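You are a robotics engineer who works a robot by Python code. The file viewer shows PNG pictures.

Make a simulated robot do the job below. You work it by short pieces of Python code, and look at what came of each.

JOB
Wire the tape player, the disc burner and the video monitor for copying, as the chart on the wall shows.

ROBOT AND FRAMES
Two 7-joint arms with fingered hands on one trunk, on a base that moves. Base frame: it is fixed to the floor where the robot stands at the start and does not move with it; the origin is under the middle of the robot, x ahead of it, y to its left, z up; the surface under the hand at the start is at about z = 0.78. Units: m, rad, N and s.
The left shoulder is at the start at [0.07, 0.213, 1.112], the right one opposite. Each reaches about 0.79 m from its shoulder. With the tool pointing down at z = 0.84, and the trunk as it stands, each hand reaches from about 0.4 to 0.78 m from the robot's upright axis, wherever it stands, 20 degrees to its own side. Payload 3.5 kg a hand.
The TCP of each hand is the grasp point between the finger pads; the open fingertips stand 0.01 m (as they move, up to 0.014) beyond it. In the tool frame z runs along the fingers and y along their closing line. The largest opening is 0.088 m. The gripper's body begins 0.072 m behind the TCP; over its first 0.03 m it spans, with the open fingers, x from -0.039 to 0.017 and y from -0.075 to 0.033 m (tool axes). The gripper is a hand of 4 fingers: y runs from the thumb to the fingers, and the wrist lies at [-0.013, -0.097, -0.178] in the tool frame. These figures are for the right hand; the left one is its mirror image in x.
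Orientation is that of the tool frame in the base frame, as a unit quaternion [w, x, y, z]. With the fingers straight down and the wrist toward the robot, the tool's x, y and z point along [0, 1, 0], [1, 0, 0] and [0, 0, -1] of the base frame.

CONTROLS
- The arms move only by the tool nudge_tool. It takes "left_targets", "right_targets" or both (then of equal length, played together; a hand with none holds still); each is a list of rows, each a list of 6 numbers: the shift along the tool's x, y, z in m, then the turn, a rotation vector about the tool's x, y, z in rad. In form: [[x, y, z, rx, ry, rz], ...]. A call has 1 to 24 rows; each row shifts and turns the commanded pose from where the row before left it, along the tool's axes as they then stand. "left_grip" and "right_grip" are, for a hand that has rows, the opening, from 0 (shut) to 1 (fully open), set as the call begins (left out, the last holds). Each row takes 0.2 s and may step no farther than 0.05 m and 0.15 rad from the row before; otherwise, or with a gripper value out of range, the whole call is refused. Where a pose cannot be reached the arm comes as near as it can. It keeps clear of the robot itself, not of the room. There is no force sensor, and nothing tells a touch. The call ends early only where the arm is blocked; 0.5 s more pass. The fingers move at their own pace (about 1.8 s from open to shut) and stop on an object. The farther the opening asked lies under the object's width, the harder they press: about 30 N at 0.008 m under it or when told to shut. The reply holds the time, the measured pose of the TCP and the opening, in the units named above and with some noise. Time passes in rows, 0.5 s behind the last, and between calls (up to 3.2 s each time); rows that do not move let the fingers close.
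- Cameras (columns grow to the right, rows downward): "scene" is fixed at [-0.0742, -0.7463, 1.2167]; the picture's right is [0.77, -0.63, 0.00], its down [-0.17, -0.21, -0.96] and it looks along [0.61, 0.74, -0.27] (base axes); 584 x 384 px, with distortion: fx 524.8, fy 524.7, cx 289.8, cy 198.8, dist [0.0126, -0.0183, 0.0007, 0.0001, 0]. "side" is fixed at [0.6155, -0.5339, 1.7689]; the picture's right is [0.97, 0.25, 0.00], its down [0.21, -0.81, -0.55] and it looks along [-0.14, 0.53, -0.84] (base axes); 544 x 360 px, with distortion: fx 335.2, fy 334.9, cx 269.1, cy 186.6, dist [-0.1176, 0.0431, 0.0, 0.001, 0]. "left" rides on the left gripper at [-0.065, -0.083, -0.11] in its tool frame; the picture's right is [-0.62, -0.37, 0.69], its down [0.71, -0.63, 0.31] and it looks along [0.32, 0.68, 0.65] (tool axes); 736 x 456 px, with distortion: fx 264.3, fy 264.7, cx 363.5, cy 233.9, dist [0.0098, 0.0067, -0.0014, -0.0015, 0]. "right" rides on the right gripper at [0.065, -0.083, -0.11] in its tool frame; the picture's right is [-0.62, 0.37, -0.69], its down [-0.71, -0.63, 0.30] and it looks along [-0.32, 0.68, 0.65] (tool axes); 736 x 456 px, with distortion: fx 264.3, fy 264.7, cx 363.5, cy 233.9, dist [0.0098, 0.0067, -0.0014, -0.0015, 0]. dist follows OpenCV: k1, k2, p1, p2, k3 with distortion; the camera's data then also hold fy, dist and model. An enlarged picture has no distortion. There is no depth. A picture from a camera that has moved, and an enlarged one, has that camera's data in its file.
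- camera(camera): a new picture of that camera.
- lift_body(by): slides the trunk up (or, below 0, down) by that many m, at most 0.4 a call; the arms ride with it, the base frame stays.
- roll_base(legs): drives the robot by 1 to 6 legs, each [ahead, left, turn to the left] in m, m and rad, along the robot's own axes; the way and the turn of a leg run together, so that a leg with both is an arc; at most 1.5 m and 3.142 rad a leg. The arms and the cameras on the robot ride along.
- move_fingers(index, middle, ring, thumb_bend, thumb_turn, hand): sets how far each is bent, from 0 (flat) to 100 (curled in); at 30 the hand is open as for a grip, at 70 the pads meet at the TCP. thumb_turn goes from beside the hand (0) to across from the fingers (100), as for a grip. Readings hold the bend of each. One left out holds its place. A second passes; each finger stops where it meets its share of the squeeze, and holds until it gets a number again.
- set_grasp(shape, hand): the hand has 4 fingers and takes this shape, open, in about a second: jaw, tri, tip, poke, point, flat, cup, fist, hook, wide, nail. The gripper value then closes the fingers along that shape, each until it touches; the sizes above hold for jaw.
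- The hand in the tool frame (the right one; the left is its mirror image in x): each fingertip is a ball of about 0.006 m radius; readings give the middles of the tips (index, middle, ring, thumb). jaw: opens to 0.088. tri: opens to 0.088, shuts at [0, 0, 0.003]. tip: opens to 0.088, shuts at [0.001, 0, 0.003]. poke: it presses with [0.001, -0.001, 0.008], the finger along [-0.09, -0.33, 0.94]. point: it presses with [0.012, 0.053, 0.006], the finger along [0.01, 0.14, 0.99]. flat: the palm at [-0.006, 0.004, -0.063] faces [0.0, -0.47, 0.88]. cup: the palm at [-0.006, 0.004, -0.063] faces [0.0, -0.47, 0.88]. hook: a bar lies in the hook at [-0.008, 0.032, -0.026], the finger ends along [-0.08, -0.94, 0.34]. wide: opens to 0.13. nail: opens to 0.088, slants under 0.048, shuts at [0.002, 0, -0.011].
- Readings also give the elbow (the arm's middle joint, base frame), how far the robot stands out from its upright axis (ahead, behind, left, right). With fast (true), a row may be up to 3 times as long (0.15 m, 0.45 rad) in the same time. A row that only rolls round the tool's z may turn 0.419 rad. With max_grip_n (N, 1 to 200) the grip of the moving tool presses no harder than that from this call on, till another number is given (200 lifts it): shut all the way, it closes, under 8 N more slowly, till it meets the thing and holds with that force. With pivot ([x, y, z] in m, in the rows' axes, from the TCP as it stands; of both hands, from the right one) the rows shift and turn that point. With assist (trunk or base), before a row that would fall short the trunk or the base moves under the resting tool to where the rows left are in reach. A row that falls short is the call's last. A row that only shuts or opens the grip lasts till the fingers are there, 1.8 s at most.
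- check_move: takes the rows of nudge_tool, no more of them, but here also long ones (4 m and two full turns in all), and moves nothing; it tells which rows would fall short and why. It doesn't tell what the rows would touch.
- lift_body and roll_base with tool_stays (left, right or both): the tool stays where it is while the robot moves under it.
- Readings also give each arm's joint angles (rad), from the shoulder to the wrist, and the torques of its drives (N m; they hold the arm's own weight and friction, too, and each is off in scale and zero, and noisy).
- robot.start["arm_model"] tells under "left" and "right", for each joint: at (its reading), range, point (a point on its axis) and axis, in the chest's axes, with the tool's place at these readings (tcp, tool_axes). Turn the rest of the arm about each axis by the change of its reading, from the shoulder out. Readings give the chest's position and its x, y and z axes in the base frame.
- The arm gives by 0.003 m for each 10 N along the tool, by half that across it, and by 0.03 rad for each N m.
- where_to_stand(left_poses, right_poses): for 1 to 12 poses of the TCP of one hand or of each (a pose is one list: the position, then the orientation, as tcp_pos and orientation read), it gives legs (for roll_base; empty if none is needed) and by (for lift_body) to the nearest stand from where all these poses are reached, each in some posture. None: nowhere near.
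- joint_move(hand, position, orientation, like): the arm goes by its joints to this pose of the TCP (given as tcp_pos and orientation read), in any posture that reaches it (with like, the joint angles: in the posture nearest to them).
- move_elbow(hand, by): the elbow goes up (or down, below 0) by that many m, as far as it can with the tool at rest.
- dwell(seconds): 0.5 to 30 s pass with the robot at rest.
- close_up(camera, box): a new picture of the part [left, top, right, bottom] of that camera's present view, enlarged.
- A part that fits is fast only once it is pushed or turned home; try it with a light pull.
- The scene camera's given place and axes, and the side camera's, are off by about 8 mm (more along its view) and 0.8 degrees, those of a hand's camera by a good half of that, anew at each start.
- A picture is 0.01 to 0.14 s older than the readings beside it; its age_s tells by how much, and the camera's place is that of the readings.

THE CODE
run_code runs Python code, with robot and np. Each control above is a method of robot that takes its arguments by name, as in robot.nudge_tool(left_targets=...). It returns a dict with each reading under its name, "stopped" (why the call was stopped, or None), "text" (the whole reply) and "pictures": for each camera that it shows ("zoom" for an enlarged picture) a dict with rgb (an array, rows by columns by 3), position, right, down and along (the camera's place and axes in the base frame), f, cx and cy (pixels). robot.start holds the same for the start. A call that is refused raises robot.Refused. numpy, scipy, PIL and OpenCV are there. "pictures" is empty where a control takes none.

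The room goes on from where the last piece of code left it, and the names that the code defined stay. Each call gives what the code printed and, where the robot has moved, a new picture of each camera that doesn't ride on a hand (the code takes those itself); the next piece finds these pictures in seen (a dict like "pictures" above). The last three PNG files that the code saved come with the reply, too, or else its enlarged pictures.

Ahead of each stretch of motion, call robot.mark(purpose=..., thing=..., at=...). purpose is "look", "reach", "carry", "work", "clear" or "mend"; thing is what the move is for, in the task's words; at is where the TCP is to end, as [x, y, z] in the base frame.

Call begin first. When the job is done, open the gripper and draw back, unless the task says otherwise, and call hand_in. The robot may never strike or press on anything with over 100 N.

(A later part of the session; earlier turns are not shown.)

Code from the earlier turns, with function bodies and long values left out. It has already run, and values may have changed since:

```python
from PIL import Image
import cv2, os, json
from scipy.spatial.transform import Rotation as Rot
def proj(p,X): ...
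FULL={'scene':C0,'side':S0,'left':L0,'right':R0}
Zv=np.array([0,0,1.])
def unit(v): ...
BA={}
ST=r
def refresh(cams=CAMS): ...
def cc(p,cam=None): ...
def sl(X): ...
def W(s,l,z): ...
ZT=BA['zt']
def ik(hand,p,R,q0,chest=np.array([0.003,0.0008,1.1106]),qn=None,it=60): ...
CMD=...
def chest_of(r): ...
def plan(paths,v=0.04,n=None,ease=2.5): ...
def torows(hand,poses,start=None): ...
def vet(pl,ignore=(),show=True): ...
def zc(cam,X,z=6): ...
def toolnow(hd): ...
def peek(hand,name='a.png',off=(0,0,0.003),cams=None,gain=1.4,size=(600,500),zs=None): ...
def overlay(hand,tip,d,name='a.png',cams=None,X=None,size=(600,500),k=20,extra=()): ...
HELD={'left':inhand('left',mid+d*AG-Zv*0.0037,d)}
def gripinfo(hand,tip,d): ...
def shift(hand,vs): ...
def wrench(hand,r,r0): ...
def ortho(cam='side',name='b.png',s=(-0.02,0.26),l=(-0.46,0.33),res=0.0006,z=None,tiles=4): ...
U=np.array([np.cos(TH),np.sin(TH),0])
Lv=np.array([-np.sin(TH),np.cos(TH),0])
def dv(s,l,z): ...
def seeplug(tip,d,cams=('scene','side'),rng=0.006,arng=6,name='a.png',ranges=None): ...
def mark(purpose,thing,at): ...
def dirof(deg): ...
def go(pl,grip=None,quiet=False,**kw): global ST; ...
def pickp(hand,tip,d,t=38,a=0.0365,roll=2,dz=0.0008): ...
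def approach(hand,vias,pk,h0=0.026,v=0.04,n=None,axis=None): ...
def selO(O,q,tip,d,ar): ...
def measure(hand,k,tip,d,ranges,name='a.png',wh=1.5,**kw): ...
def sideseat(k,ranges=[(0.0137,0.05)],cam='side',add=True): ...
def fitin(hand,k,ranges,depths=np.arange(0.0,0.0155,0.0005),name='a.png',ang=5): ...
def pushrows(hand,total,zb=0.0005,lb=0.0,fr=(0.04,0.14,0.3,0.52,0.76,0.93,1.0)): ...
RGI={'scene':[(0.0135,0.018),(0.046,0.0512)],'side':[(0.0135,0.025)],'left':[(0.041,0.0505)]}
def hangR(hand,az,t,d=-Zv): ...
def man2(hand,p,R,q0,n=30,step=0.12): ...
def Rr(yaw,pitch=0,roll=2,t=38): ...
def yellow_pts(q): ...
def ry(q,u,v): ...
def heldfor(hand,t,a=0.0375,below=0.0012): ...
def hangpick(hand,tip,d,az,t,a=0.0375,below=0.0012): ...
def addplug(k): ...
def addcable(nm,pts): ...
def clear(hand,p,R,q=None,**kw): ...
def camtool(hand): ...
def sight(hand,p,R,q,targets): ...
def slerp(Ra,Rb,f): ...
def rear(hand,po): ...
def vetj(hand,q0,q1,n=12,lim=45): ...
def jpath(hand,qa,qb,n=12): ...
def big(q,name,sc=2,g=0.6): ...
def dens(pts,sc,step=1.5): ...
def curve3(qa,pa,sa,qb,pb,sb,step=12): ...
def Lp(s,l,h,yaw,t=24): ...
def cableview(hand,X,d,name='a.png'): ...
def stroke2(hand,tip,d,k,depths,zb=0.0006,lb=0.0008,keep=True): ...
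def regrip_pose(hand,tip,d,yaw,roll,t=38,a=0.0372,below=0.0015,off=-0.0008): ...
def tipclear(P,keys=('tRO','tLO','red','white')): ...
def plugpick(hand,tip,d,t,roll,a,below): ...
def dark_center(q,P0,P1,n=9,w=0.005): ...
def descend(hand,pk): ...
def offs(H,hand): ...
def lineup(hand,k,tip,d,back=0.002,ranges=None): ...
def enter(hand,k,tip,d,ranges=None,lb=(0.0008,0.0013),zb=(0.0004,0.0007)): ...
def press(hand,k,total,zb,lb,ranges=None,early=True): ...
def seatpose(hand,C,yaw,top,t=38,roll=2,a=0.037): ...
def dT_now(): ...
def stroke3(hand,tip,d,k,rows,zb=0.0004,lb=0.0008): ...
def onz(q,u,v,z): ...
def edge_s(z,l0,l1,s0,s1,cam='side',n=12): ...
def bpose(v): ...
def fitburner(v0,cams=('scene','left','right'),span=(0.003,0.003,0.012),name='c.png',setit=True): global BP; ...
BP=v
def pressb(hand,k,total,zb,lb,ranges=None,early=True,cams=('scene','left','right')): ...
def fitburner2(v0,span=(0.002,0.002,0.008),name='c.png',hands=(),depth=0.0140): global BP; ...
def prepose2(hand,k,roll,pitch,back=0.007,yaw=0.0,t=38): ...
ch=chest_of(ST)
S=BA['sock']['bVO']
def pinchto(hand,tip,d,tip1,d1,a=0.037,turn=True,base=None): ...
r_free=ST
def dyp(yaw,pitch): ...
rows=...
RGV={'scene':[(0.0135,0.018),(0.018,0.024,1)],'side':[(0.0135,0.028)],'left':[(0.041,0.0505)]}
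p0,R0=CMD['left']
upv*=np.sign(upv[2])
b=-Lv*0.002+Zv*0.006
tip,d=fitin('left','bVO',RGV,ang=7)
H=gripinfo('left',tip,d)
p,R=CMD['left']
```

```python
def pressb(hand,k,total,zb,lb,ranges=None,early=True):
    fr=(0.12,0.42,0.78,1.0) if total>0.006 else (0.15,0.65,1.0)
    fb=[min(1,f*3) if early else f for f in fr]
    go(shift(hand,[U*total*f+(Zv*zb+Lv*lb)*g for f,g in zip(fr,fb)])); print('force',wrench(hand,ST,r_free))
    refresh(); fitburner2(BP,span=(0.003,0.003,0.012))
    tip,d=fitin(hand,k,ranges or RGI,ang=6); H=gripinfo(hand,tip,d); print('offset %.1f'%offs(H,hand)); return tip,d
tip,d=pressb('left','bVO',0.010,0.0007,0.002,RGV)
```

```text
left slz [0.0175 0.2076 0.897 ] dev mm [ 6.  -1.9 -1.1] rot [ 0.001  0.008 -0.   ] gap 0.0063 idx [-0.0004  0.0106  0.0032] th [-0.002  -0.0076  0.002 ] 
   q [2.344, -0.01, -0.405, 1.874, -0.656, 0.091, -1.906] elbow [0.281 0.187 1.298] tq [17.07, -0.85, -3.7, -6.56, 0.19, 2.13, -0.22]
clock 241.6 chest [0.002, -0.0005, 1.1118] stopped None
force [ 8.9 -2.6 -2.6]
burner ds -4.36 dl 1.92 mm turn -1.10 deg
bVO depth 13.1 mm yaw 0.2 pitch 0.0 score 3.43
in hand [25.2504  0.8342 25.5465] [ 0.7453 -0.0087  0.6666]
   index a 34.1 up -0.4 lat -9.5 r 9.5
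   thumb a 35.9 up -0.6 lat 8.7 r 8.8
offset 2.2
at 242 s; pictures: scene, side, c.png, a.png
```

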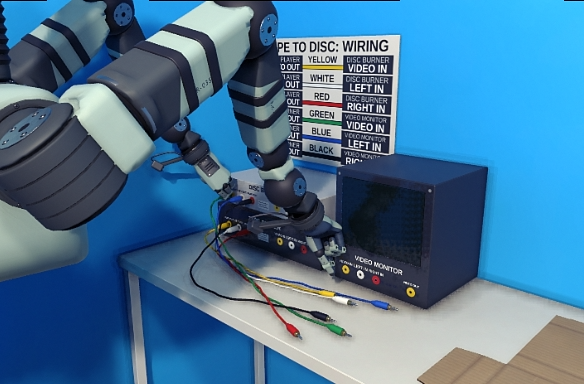

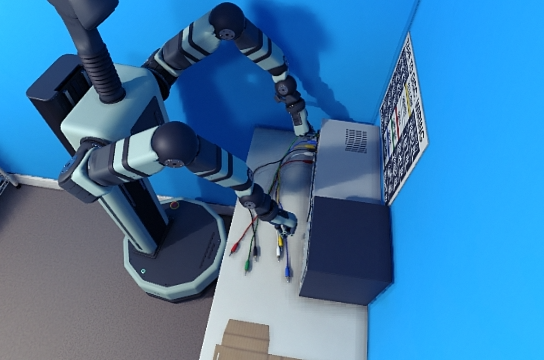

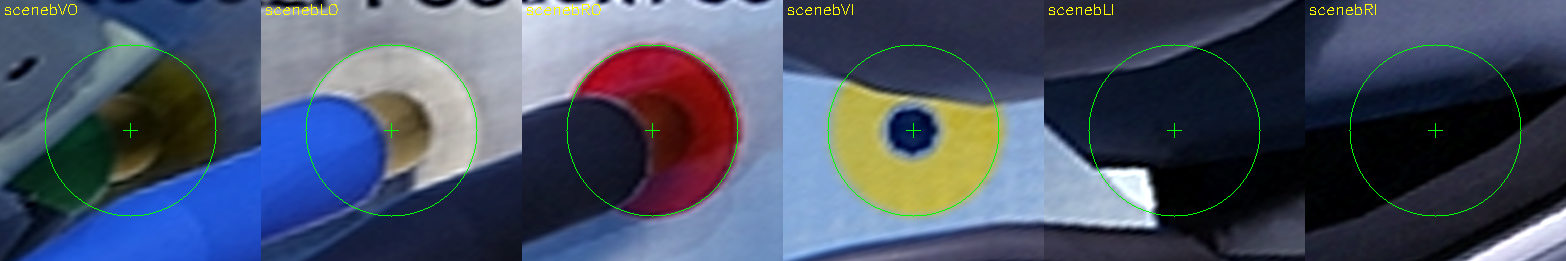

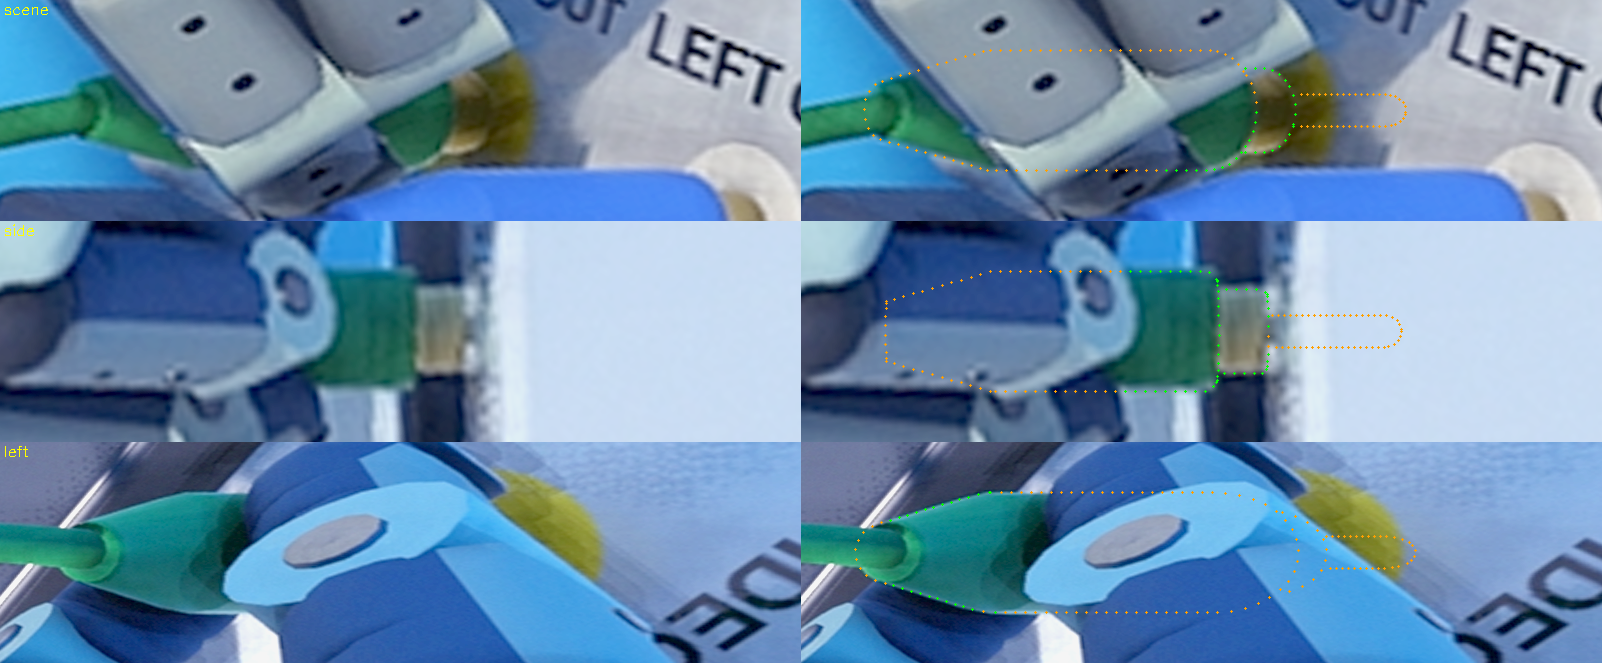

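```python
tip,d=pressb('left','bVO',0.0035,0.0,0.0006,RGV)
r1=sideseat('bRO'); r2=sideseat('bLO'); r3=sideseat('bVO',[(0.0137,0.028)])
o=ortho('side',None,s=(-0.02,0.05),l=(0.11,0.24),res=0.0001,z=ZT+0.114,tiles=1); Image.fromarray(o).save('b.png')
```

```text
left slz [0.0147 0.2078 0.8967] dev mm [ 6.7 -2.3 -1.4] rot [-0.003  0.011 -0.001] gap 0.0063 idx [-0.0004  0.0106  0.0032] th [-0.002  -0.0076  0.002 ] 
   q [2.337, -0.007, -0.405, 1.859, -0.654, 0.082, -1.901] elbow [0.281 0.187 1.297] tq [17.86, -1.01, -3.6, -7.87, 0.46, 2.84, -0.33]
clock 242.6 chest [0.0013, -0.0005, 1.1111] stopped None
force [13.6 -2.8 -1.5]
burner ds -4.48 dl 1.86 mm turn -0.92 deg
bVO depth 14.1 mm yaw -0.2 pitch 0.2 score 3.53
in hand [24.8446  0.8792 24.6185] [ 0.7518 -0.0036  0.6594]
   index a 33.1 up -0.5 lat -9.6 r 9.6
   thumb a 35.1 up -0.7 lat 8.6 r 8.6
offset 2.1
bRO side axial 0.25 lateral -0.10 mm, angle 1.0, score 4.73
bLO side axial 0.50 lateral 0.00 mm, angle 0.6, score 5.29
bVO side axial 0.40 lateral 0.15 mm, angle 2.0, score 3.98
at 243 s; pictures: scene, side, c.png, a.png, b.png
```

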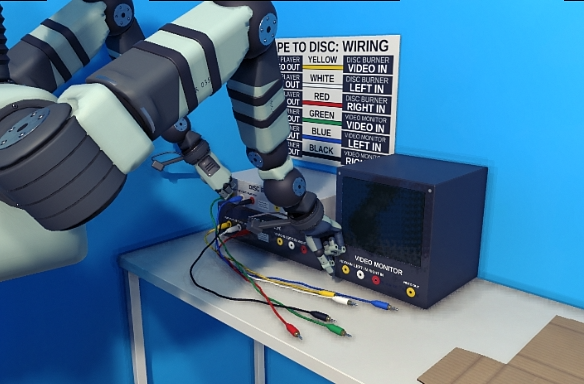

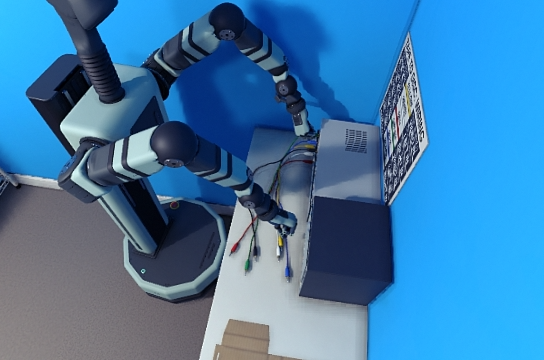

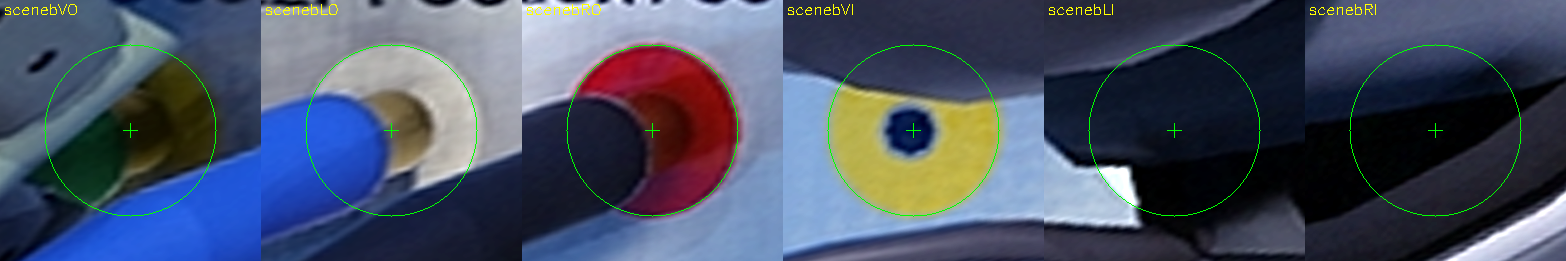

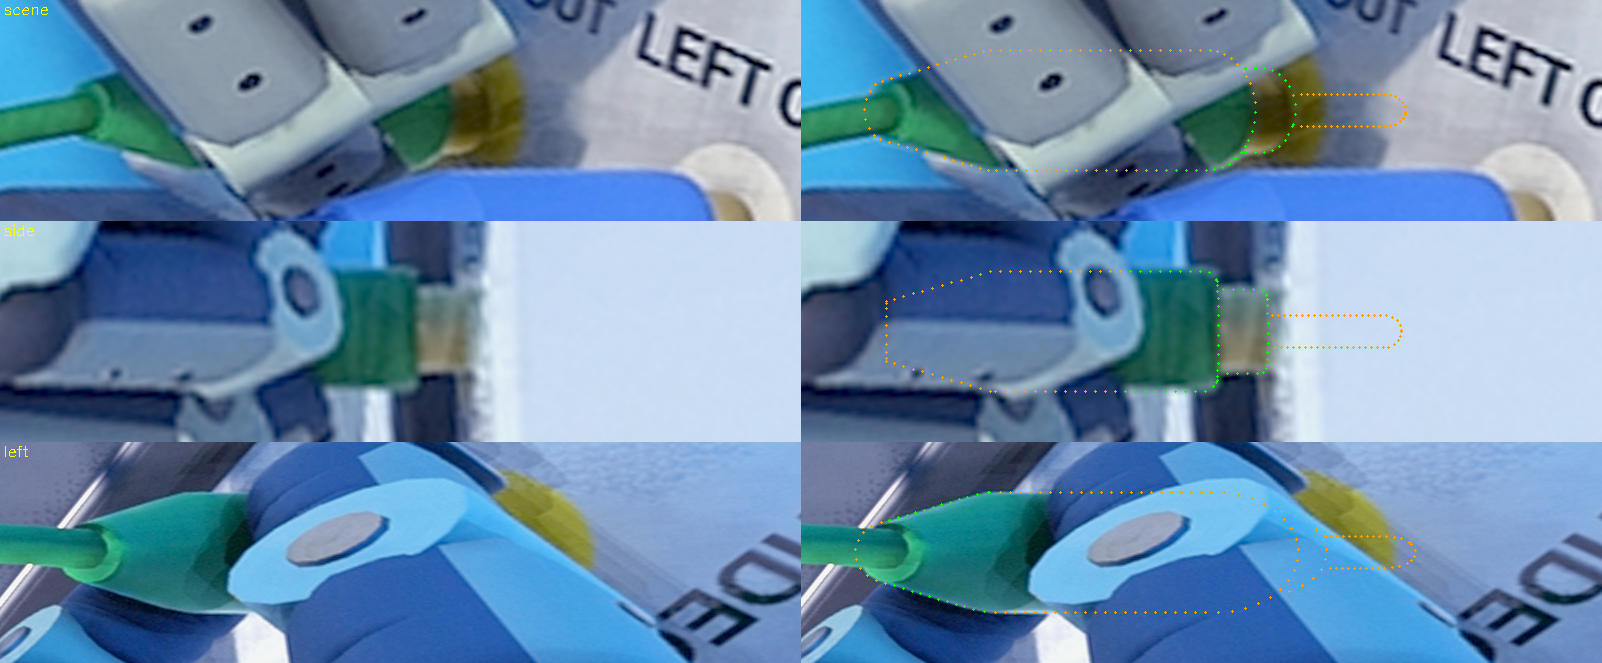

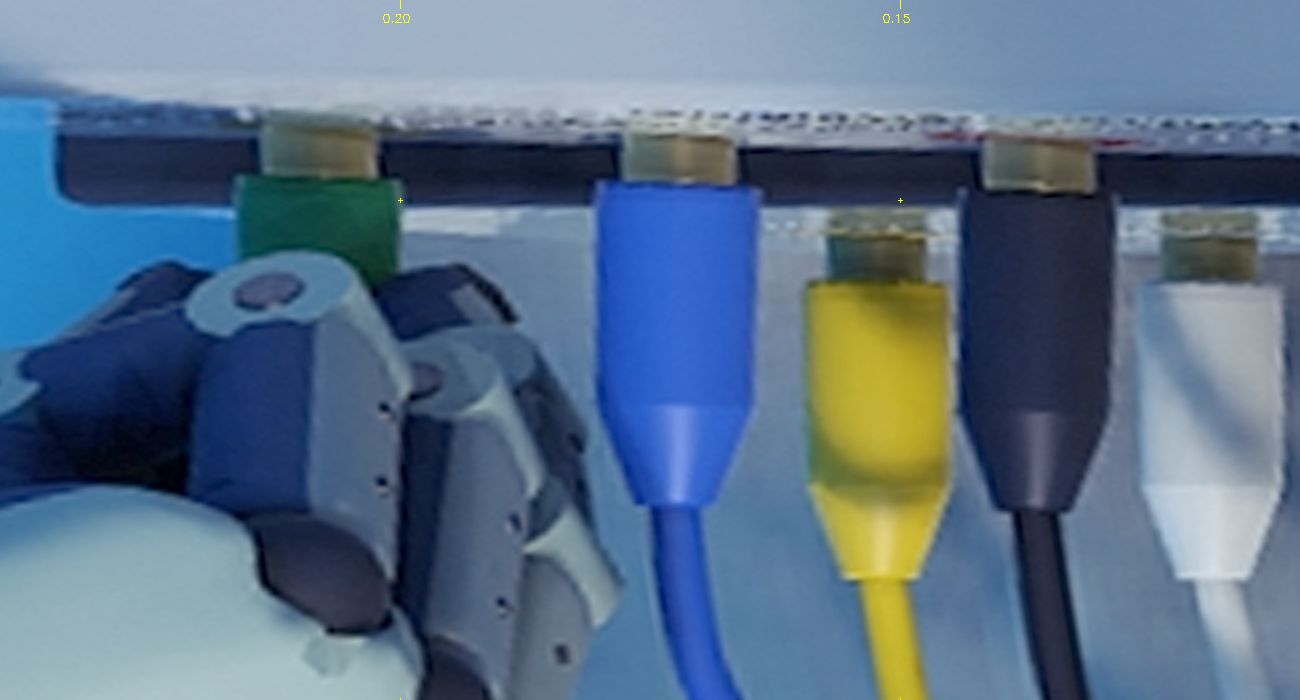

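```python
go(pushrows('left',-0.0113,-0.0008,-0.0022,fr=(.45,.85,1))); print('force',wrench('left',ST,r_free))
refresh(); fitburner2(BP,span=(0.002,0.002,0.008)); tip,d=fitin('left','bVO',RGV); r1=sideseat('bRO'); r2=sideseat('bLO'); r3=sideseat('bVO',[(0.0137,0.028)])
ortho('side','b.png')
```

```text
left slz [0.0166 0.2077 0.8966] dev mm [-2.7 -0.2 -0.7] rot [ 0.002 -0.001  0.001] gap 0.0057 idx [-0.0014  0.0086  0.003 ] th [ 0.0012 -0.0094  0.0016] 
   q [2.353, -0.016, -0.405, 1.899, -0.654, 0.117, -1.918] elbow [0.283 0.188 1.299] tq [14.8, -2.2, -2.48, -1.06, -0.57, 0.1, 0.03]
clock 243.7 chest [0.0039, 0.0009, 1.1112] stopped None
force [-3.7 -0.7 -2.8]
burner ds -4.44 dl 1.90 mm turn -1.05 deg
bVO depth 14.0 mm yaw 1.0 pitch 0.0 score 3.71
bRO side axial 0.30 lateral -0.10 mm, angle 1.0, score 4.67
bLO side axial 0.25 lateral 0.10 mm, angle 0.8, score 5.13
bVO side axial 0.00 lateral 0.05 mm, angle 1.0, score 4.25
at 244 s; pictures: scene, side, c.png, a.png, b.png
```

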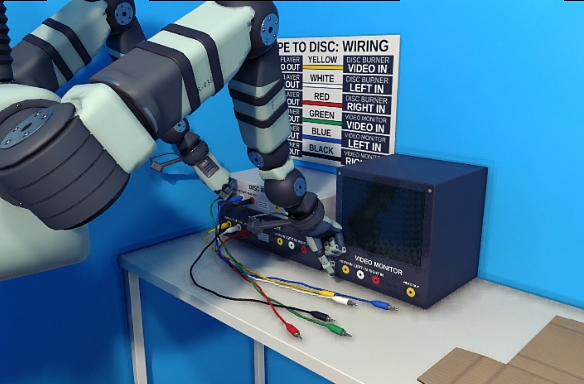

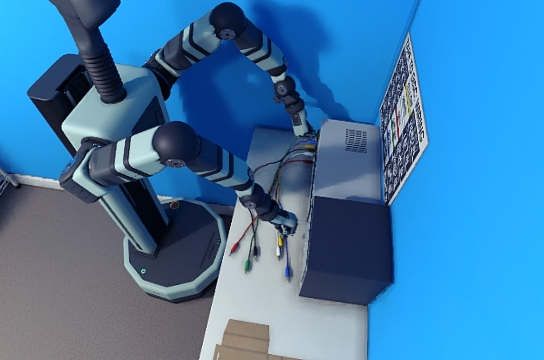

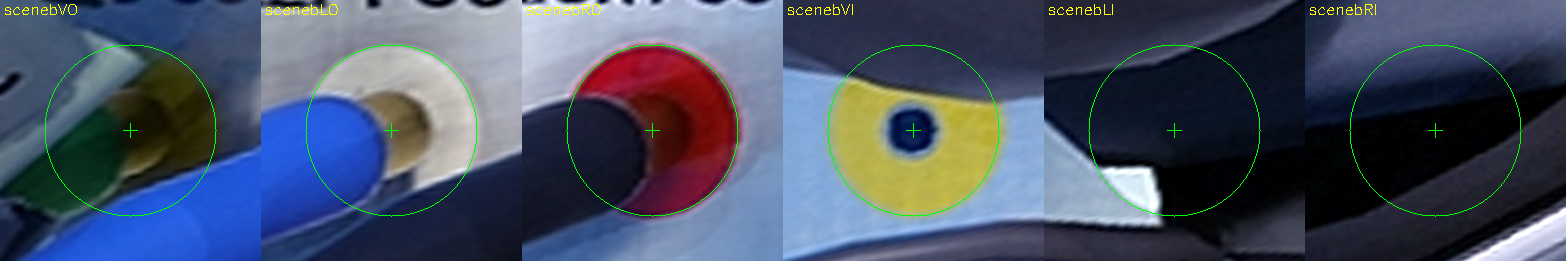

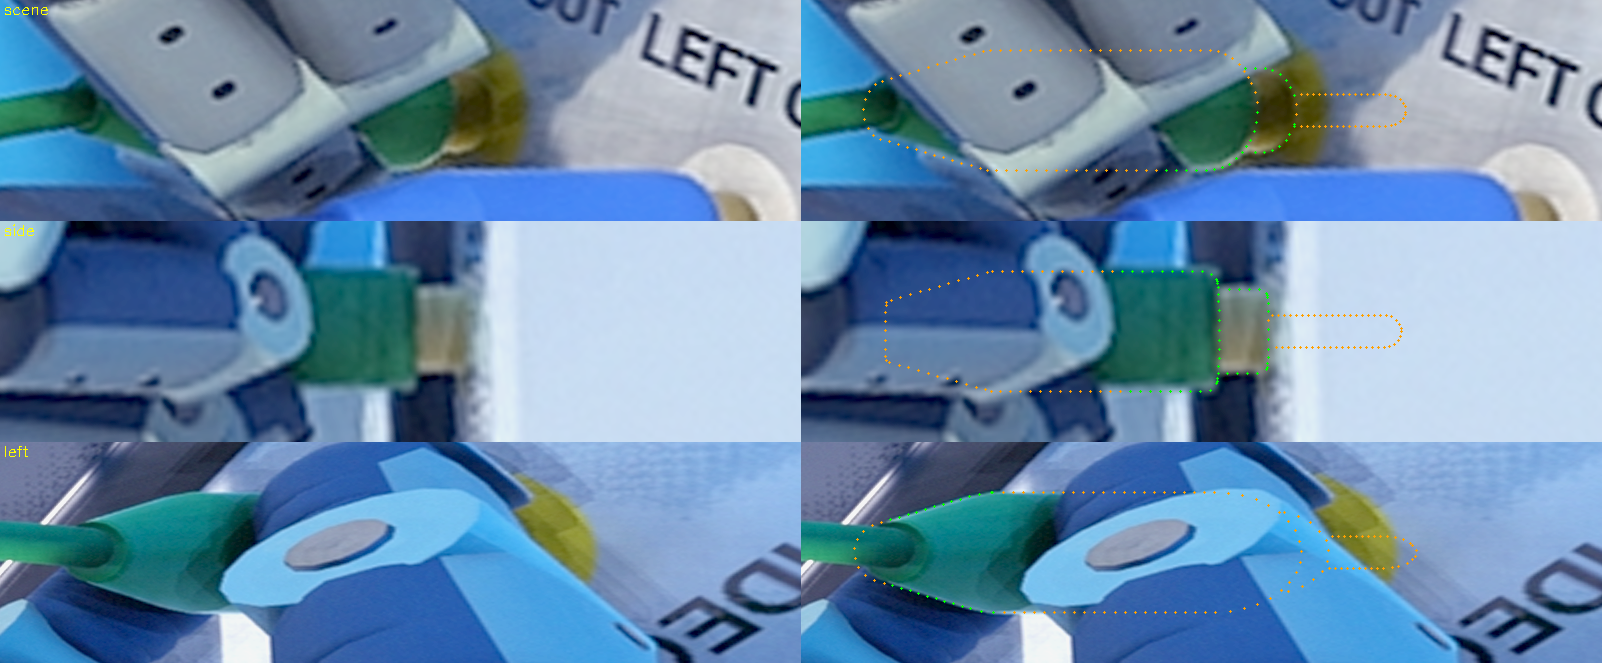

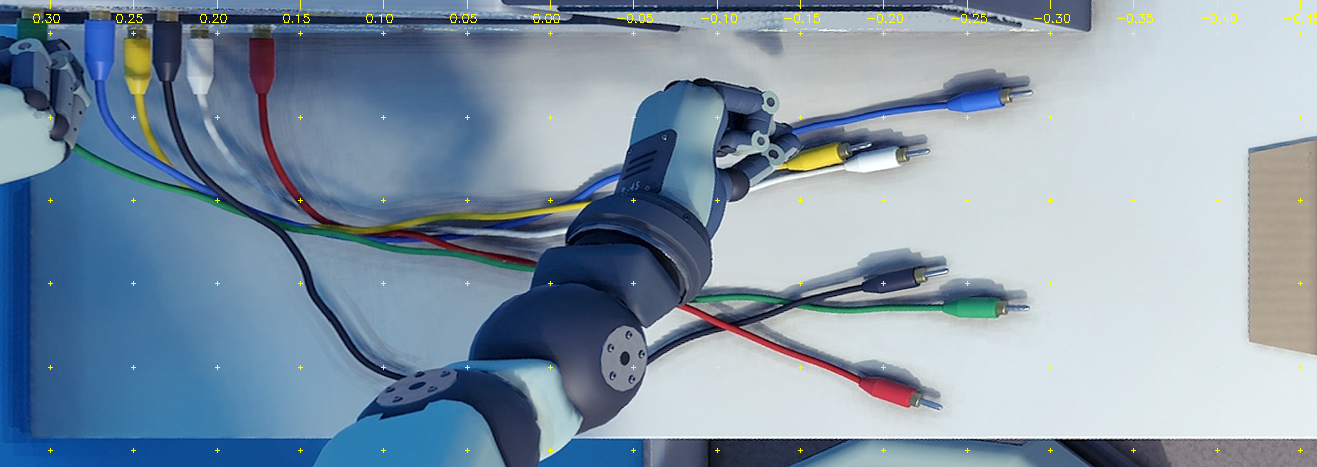

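```python
SEATED=['bRO','bLO','bVO']; addplug('bVO')
tY,dY=seeplug(W(0.067,-0.193,ZT),dirof(-76),cams=('side','scene','right'),name='a.png',rng=0.008,arng=10)
tW,dW=seeplug(W(0.071,-0.228,ZT),dirof(-80),cams=('side','scene','right'),name=None,rng=0.008,arng=10)
qa=zc('right',W(0.078,-0.16,ZT),2.5); qb=zc('scene',W(0.078,-0.16,ZT),5)
big(qa,'b.png',2,0.8); big(qb,'c.png',2,0.8)
print(np.array(ST['right_joint angles']),sl(CMD['right'][0]))
```

```text
plug tip [ 0.0661 -0.1941  0.7868] yaw -75.7 moved [1.3 0.5 0.3] score 3.91
plug tip [ 0.0701 -0.2291  0.7868] yaw -79.4 moved [1.2 0.4 0.6] score 3.58
[ 2.19  -0.127  0.375  1.785  0.415  0.271 -0.34 ] [ 0.062  -0.16    0.8308]
at 244 s; pictures: a.png, b.png, c.png
```

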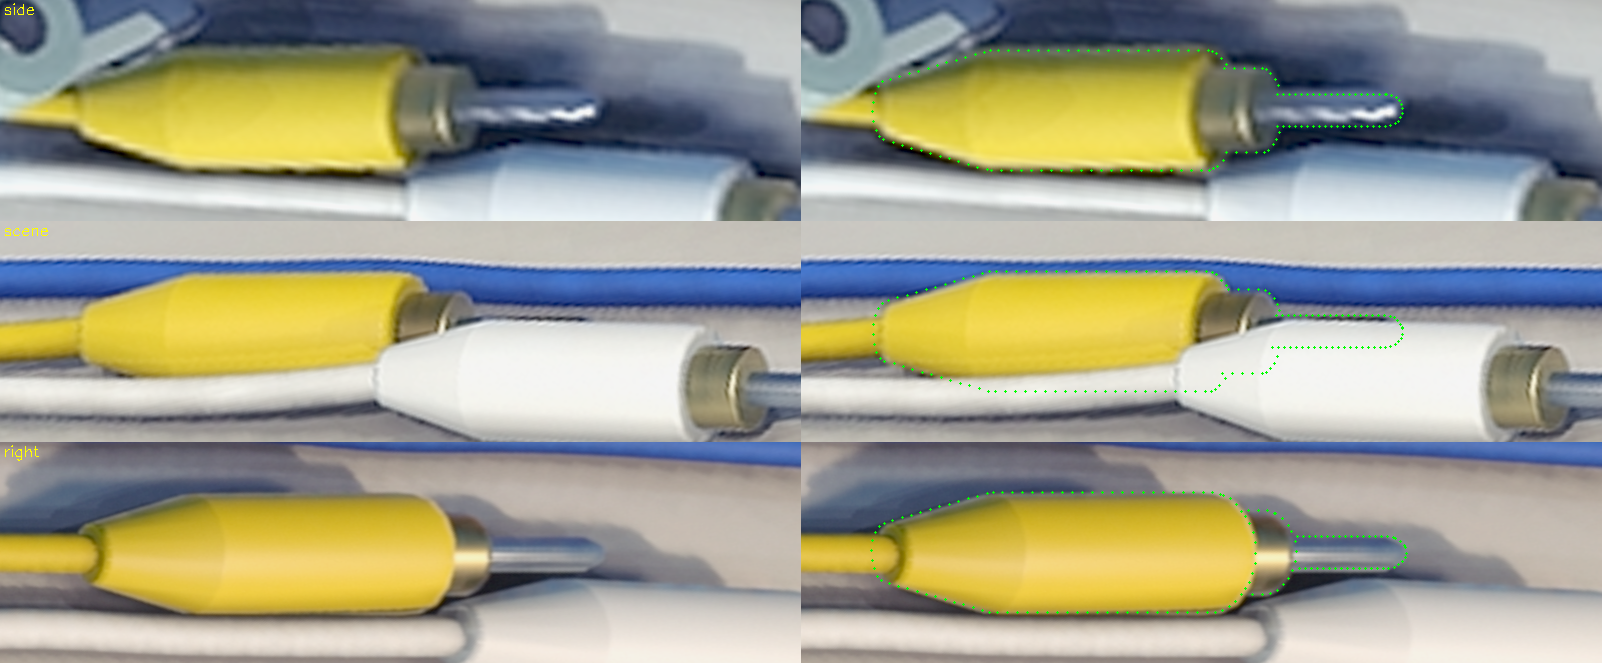

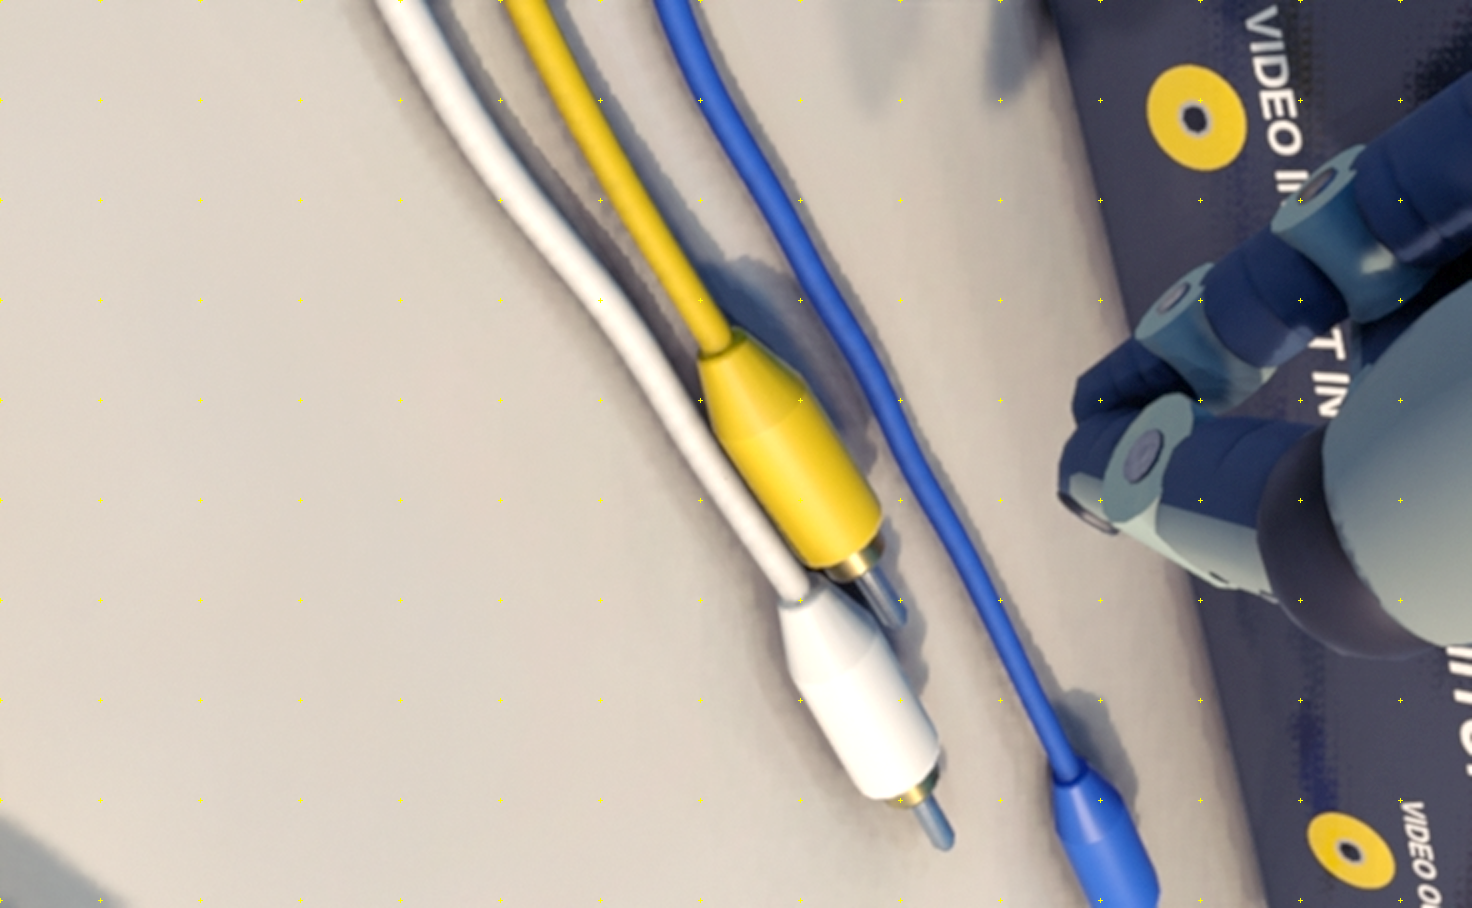

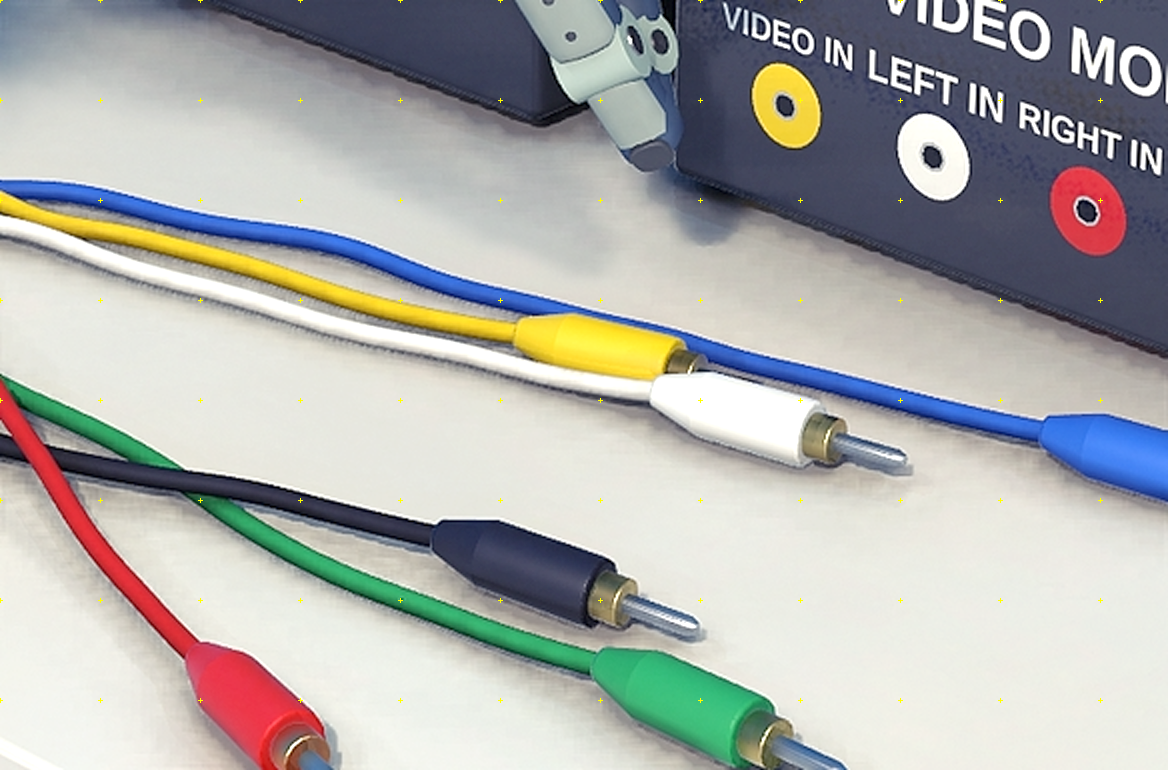

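```python
f=cc(FULL['left'],'left'); im=f['rgb'].copy(); p,R=toolnow('left'); print(sl(f['position']))
def camat(hand,p,R):
    q=dict(cc(FULL[hand],hand)); p0_,R0_=toolnow(hand); Rd=R@R0_.T; q['position']=p+Rd@(q['position']-p0_); q['right'],q['down'],q['along']=[Rd@q[k] for k in('right','down','along')]; return q
p0,R0=CMD['left']; KS=['bVI','bLI','bRI','mVI','mLI','mRI']
cands={'A':(p0+dv(0.08,0.0,0.05),Rot.from_rotvec(Zv*np.radians(10)).as_matrix()@R0),'B':(p0+dv(0.10,0.0,0.05),Rot.from_rotvec(Zv*np.radians(25)).as_matrix()@R0),'C':(p0+dv(0.09,-0.01,0.07),R0)}
for (nm,(p,R)),col in zip(cands.items(),[(255,0,0),(0,255,0),(255,255,0)]):
    q=camat('left',p,R); print(nm,sl(q['position']),{k:c for k,c in clear('left',p,R,ik('left',p,R,np.array(ST['left_joint angles']),ch)[0],chest=ch).items() if c[0]<40})
    for k in KS:
        for x in (0,0.02,0.04):
            uv=proj(q,BA['sock'][k]-U*x); cv2.circle(im,(int(uv[0]),int(uv[1])),2,col,-1)
Image.fromarray(cv2.resize(im,None,fx=2,fy=2)).save('a.png')
HELD['right']=(np.array([-0.0272,-0.0005,0.0262]),unit(np.array([-0.77,0.0,0.638])))
qr0=np.array(ST['right_joint angles'])
for k in KS:
  for roll in (-10,2,12):
    po=prepose2('right',k,roll,4,0.004,-1 if k[0]=='b' else 0); q,e=ik('right',*po,qr0,ch)
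    print(k,roll,round(e,4),q.round(2),sight('right',*po,q,[k]),{kk:c for kk,c in clear('right',po[0]+U*0.02,po[1],q,chest=ch).items() if c[0]<20})
```

```text
[0.1349 0.2674 0.9661]
A [0.2254 0.2458 1.017 ] {'wallL': (39, 22)}
B [0.2509 0.2119 1.017 ] {}
C [0.2269 0.2572 1.037 ] {'wallL': (23, 22)}
bVI -10 0.0 [ 2.14 -0.29  0.24  1.59 -0.57  0.39 -1.48] {'scbVI': -2, 'sibVI': 14} {'tape': (19, 1), 'burner': (13, 0)}
bVI 2 0.0 [ 2.21 -0.31  0.38  1.59 -0.26  0.25 -1.48] {'scbVI': -3, 'sibVI': 13} {'burner': (13, 0)}
bVI 12 0.0 [ 2.22 -0.33  0.5   1.55 -0.01  0.13 -1.51] {'scbVI': 0, 'sibVI': 12} {'tape': (18, 0), 'burner': (13, 0)}
bLI -10 0.0 [ 2.14 -0.21  0.19  1.65 -0.65  0.37 -1.58] {'scbLI': -2, 'sibLI': 14} {'burner': (14, 0)}
bLI 2 0.0001 [ 2.24 -0.29  0.27  1.65 -0.39  0.28 -1.51] {'scbLI': -4, 'sibLI': 13} {'burner': (14, 0)}
bLI 12 0.0 [ 2.27 -0.32  0.38  1.63 -0.15  0.17 -1.51] {'scbLI': -1, 'sibLI': 12} {'tape': (19, 0), 'burner': (14, 0)}
bRI -10 0.0 [ 2.14 -0.13  0.14  1.69 -0.72  0.34 -1.67] {'scbRI': -2, 'sibRI': 14} {'burner': (15, 0)}
bRI 2 0.0 [ 2.24 -0.21  0.21  1.71 -0.46  0.27 -1.6 ] {'scbRI': -5, 'sibRI': 13} {'burner': (14, 0)}
bRI 12 0.0 [ 2.3  -0.3   0.27  1.69 -0.27  0.19 -1.54] {'scbRI': -2, 'sibRI': 12} {'tape': (19, 0), 'burner': (14, 0)}
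mVI -10 0.0 [ 1.84  0.07 -0.13  1.5  -1.05  0.24 -1.91] {'scmVI': -8, 'simVI': 15} {'monitor': (12, 1), 'table': (19, 1)}
mVI 2 0.0 [ 1.96 -0.03 -0.11  1.62 -0.82  0.27 -1.91] {'scmVI': -4, 'simVI': 14} {'monitor': (12, 0)}
mVI 12 0.0 [ 2.03 -0.12 -0.06  1.68 -0.61  0.29 -1.87] {'scmVI': -6, 'simVI': 13} {'monitor': (12, 0), 'table': (18, 0)}
mLI -10 0.2187 [ 2.16 -0.21  0.18  1.86 -0.09  0.69 -0.94] {'scmLI': -9, 'simLI': 14} {'monitor': (12, 1), 'table': (19, 1)}
mLI 2 0.0 [ 1.95  0.06 -0.15  1.59 -0.87  0.21 -1.96] {'scmLI': -3, 'simLI': 14} {'monitor': (12, 0)}
mLI 12 0.0 [ 2.02 -0.04 -0.12  1.67 -0.68  0.25 -1.94] {'scmLI': -7, 'simLI': 13} {'monitor': (12, 0), 'table': (18, 0)}
mRI -10 0.2325 [ 2.13 -0.19  0.13  1.85 -0.09  0.71 -0.94] {'scmRI': -10, 'simRI': 14} {'monitor': (12, 1), 'table': (19, 1)}
mRI 2 0.0 [ 1.93  0.14 -0.19  1.55 -0.92  0.14 -2.  ] {'scmRI': -3, 'simRI': 14} {'monitor': (12, 0)}
mRI 12 0.0 [ 2.01  0.04 -0.17  1.64 -0.74  0.2  -2.  ] {'scmRI': -7, 'simRI': 14} {'monitor': (12, 0), 'table': (18, 0)}
at 244 s; pictures: a.png
```

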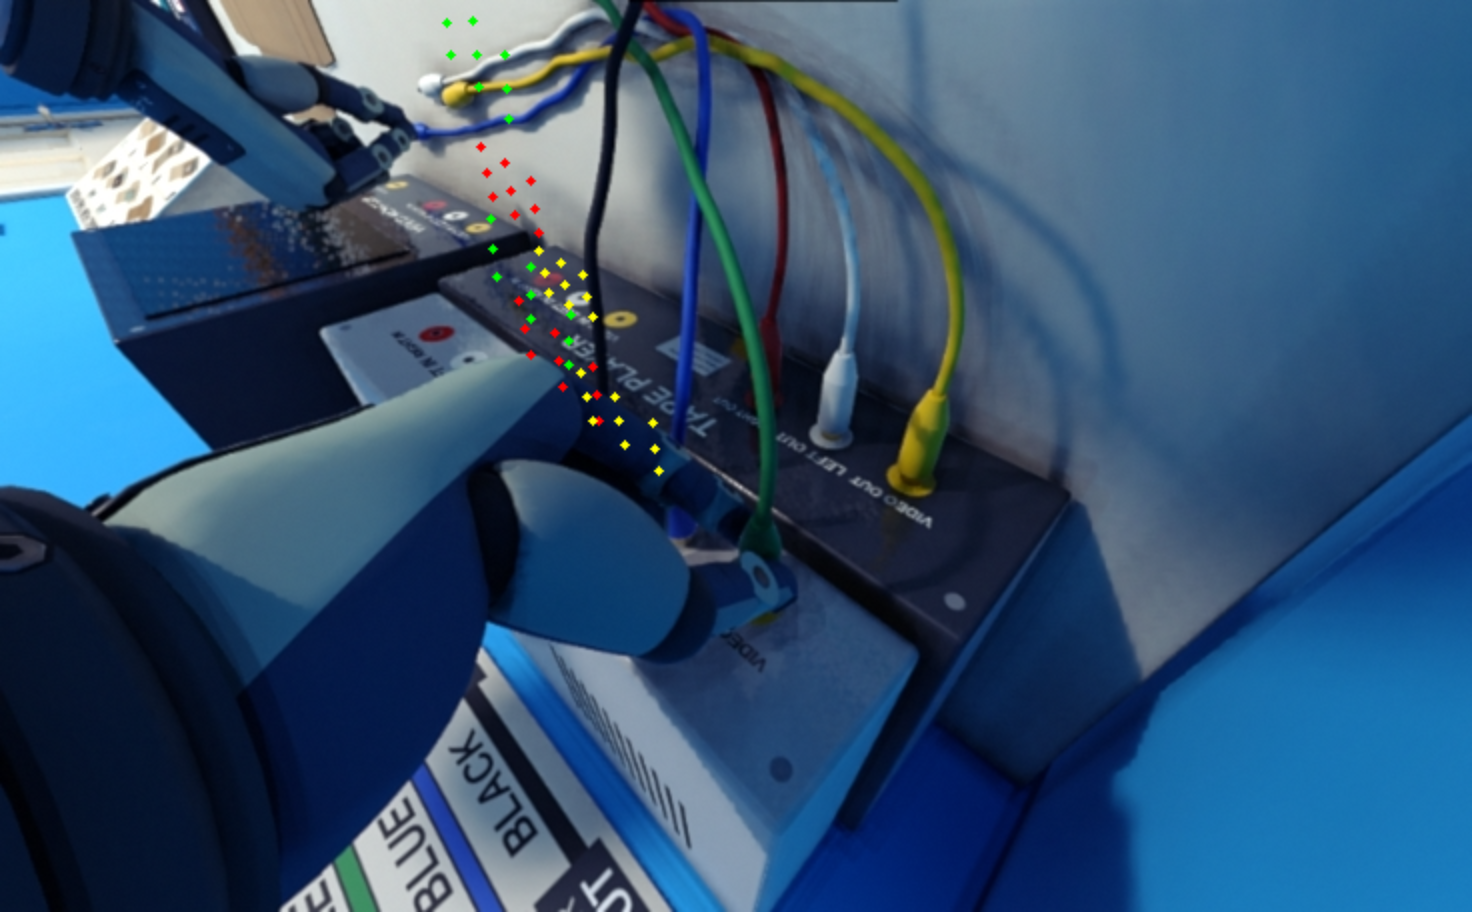

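```python
addcable('green',[(0.031,0.208,.113),(0.055,0.205,.107),(0.078,0.19,.09),(0.097,0.165,.068),(0.112,0.135,.045),(0.125,0.09,.018),(0.135,0.03,.004)])
p0,R0=CMD['left']; park=(p0+dv(0.125,-0.005,0.07),Rot.from_rotvec(Zv*np.radians(22)).as_matrix()@R0)
pkW=pickp('right',tW,dW,t=38,a=0.034,roll=2,dz=0.0016)
print(sl(pkW[0]))
plL=plan({'left':[(p0+dv(0.005,-0.002,0.015),R0),(p0+dv(0.05,-0.004,0.045),slerp(R0,park[1],0.35)),park]},v=0.035); vet(plL)
n=len(plL['left'])
plR={'right':approach('right',[],pkW,h0=0.02,n=n)}; vet(plR)
print(np.array([sl(p) for p,R in plR['right']]).round(3))
```

```text
[ 0.0766 -0.1935  0.7897]
left 7 rows; ikerr 0.0001 q [ 2.81 -0.33 -0.35  2.45 -0.5   0.23 -1.51] {'tape': (26, 0, 0), 'burner': (17, 1, 0), 'wallL': (15, 22, 0), 'bRO': (26, 3, 0), 'black': (27, 3, 0), 'bLO': (2, 2, 0), 'blue': (4, 3, 0), 'bVO': (2, 0, 0), 'green': (11, 0, 0)} | ['every row is in reach']
right 7 rows; ikerr 0.0001 q [ 2.   -0.37  0.31  1.69  0.77  0.32 -0.1 ] {'monitor': (28, 3, 0), 'table': (1, 0, 6)} | ['every row is in reach']
[[ 0.064 -0.164  0.831]
 [ 0.068 -0.175  0.83 ]
 [ 0.074 -0.188  0.828]
 [ 0.077 -0.193  0.81 ]
 [ 0.077 -0.193  0.801]
 [ 0.077 -0.193  0.793]
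 [ 0.077 -0.193  0.79 ]]
at 244 s; pictures: scene, side
```

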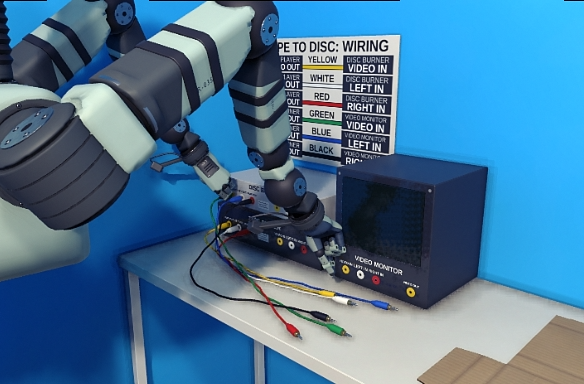

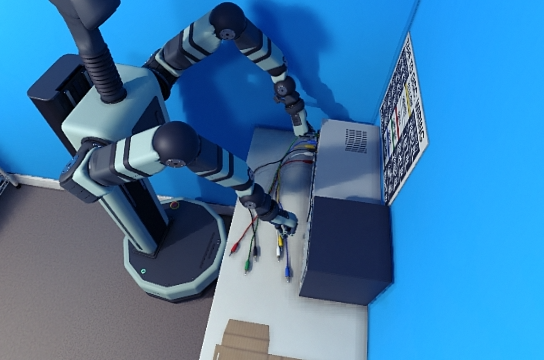

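```python
mark('clear','green cable plug',park[0])
go(shift('left',[U*0.0015+Lv*0.0005,U*0.002+Lv*0.001]),grip={'left':0.18},quiet=True)
p0,R0=CMD['left']
plL=plan({'left':[(p0+dv(0.005,-0.002,0.015),R0),(p0+dv(0.05,-0.004,0.045),slerp(R0,park[1],0.35)),park]},v=0.035)
go(plL)
pkW=pickp('right',tW,dW,t=38,a=0.026,roll=2,dz=0.0016)
mark('reach','white cable plug',pkW[0])
plR={'right':approach('right',[],pkW,h0=0.02,n=6)}; vet(plR)
go(plR,grip={'right':0.2})
refresh(); overlay('right',tW,dW,'a.png'); H=gripinfo('right',tW,dW)
r1=sideseat('bVO'); r1=sideseat('bVO',cam='scene')
```

```text
left slz [0.1419 0.2022 0.9676] dev mm [-2.3 -0.7  0.3] rot [ 0.004 -0.002 -0.002] gap 0.0161 idx [0.     0.0141 0.0033] th [ 0.0005 -0.0149  0.002 ] 
   q [2.845, -0.225, -0.257, 2.452, -0.365, 0.239, -1.517] elbow [0.405 0.133 1.38 ] tq [9.75, 0.15, -2.75, -1.72, -0.32, 0.29, -0.03]
clock 246.5 chest [0.0029, 0.0001, 1.1124] stopped None
right 6 rows; ikerr 0.0001 q [ 2.   -0.35  0.3   1.69  0.76  0.33 -0.12] {'monitor': (28, 3, 0), 'table': (1, 0, 5)} | ['every row is in reach']
Traceback (most recent call last):
  File "code221", line 9, in <module>
    go(plR,grip={'right':0.2})
    ~~^^^^^^^^^^^^^^^^^^^^^^^^
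  File "code55", line 10, in go
    r=robot.nudge_tool(**a,**kw); ST=r
Refused: row 2 steps farther than a row can; nothing moved
at 246 s; pictures: scene, side
```

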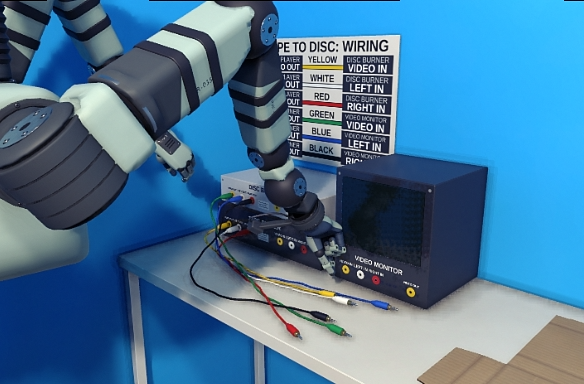

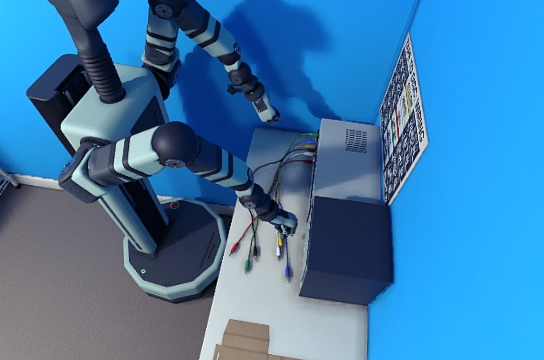

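```python
plR={'right':approach('right',[],pkW,h0=0.02,n=7)}; print(np.array([[np.linalg.norm(r[:3]),np.linalg.norm(r[3:])] for r in torows('right',plR['right'])]).round(3).T)
go(plR,grip={'right':0.2})
refresh(); overlay('right',tW,dW,'a.png'); H=gripinfo('right',tW,dW)
r1=sideseat('bVO'); r1=sideseat('bVO',cam='scene')
```

```text
[[0.005 0.015 0.018 0.019 0.009 0.007 0.004]
 [0.035 0.112 0.137 0.051 0.    0.    0.   ]]
right slz [ 0.0757 -0.2007  0.7902] dev mm [0.5 0.7 0.5] rot [ 0.    -0.005 -0.003] gap 0.0196 idx [0.     0.0138 0.0032] th [ 0.0001 -0.0148  0.0025] 
   q [1.953, -0.213, 0.456, 1.689, 0.911, 0.417, -0.211] elbow [ 0.279 -0.175  1.197] tq [13.69, 0.54, 1.12, -1.73, 0.55, 0.35, 0.06]
clock 248.2 chest [0.0028, 0.0004, 1.1124] stopped None
in hand [-21.1343   0.7023  18.5906] [-0.7896  0.0018  0.6136]
   index a 26.1 up -0.8 lat 13.1 r 13.2
   thumb a 26.7 up -0.3 lat -15.5 r 15.5
bVO side axial -0.05 lateral -0.15 mm, angle 0.6, score 4.54
bVO scene axial 0.40 lateral -1.10 mm, angle -1.2, score 2.32
at 248 s; pictures: scene, side, a.png
```

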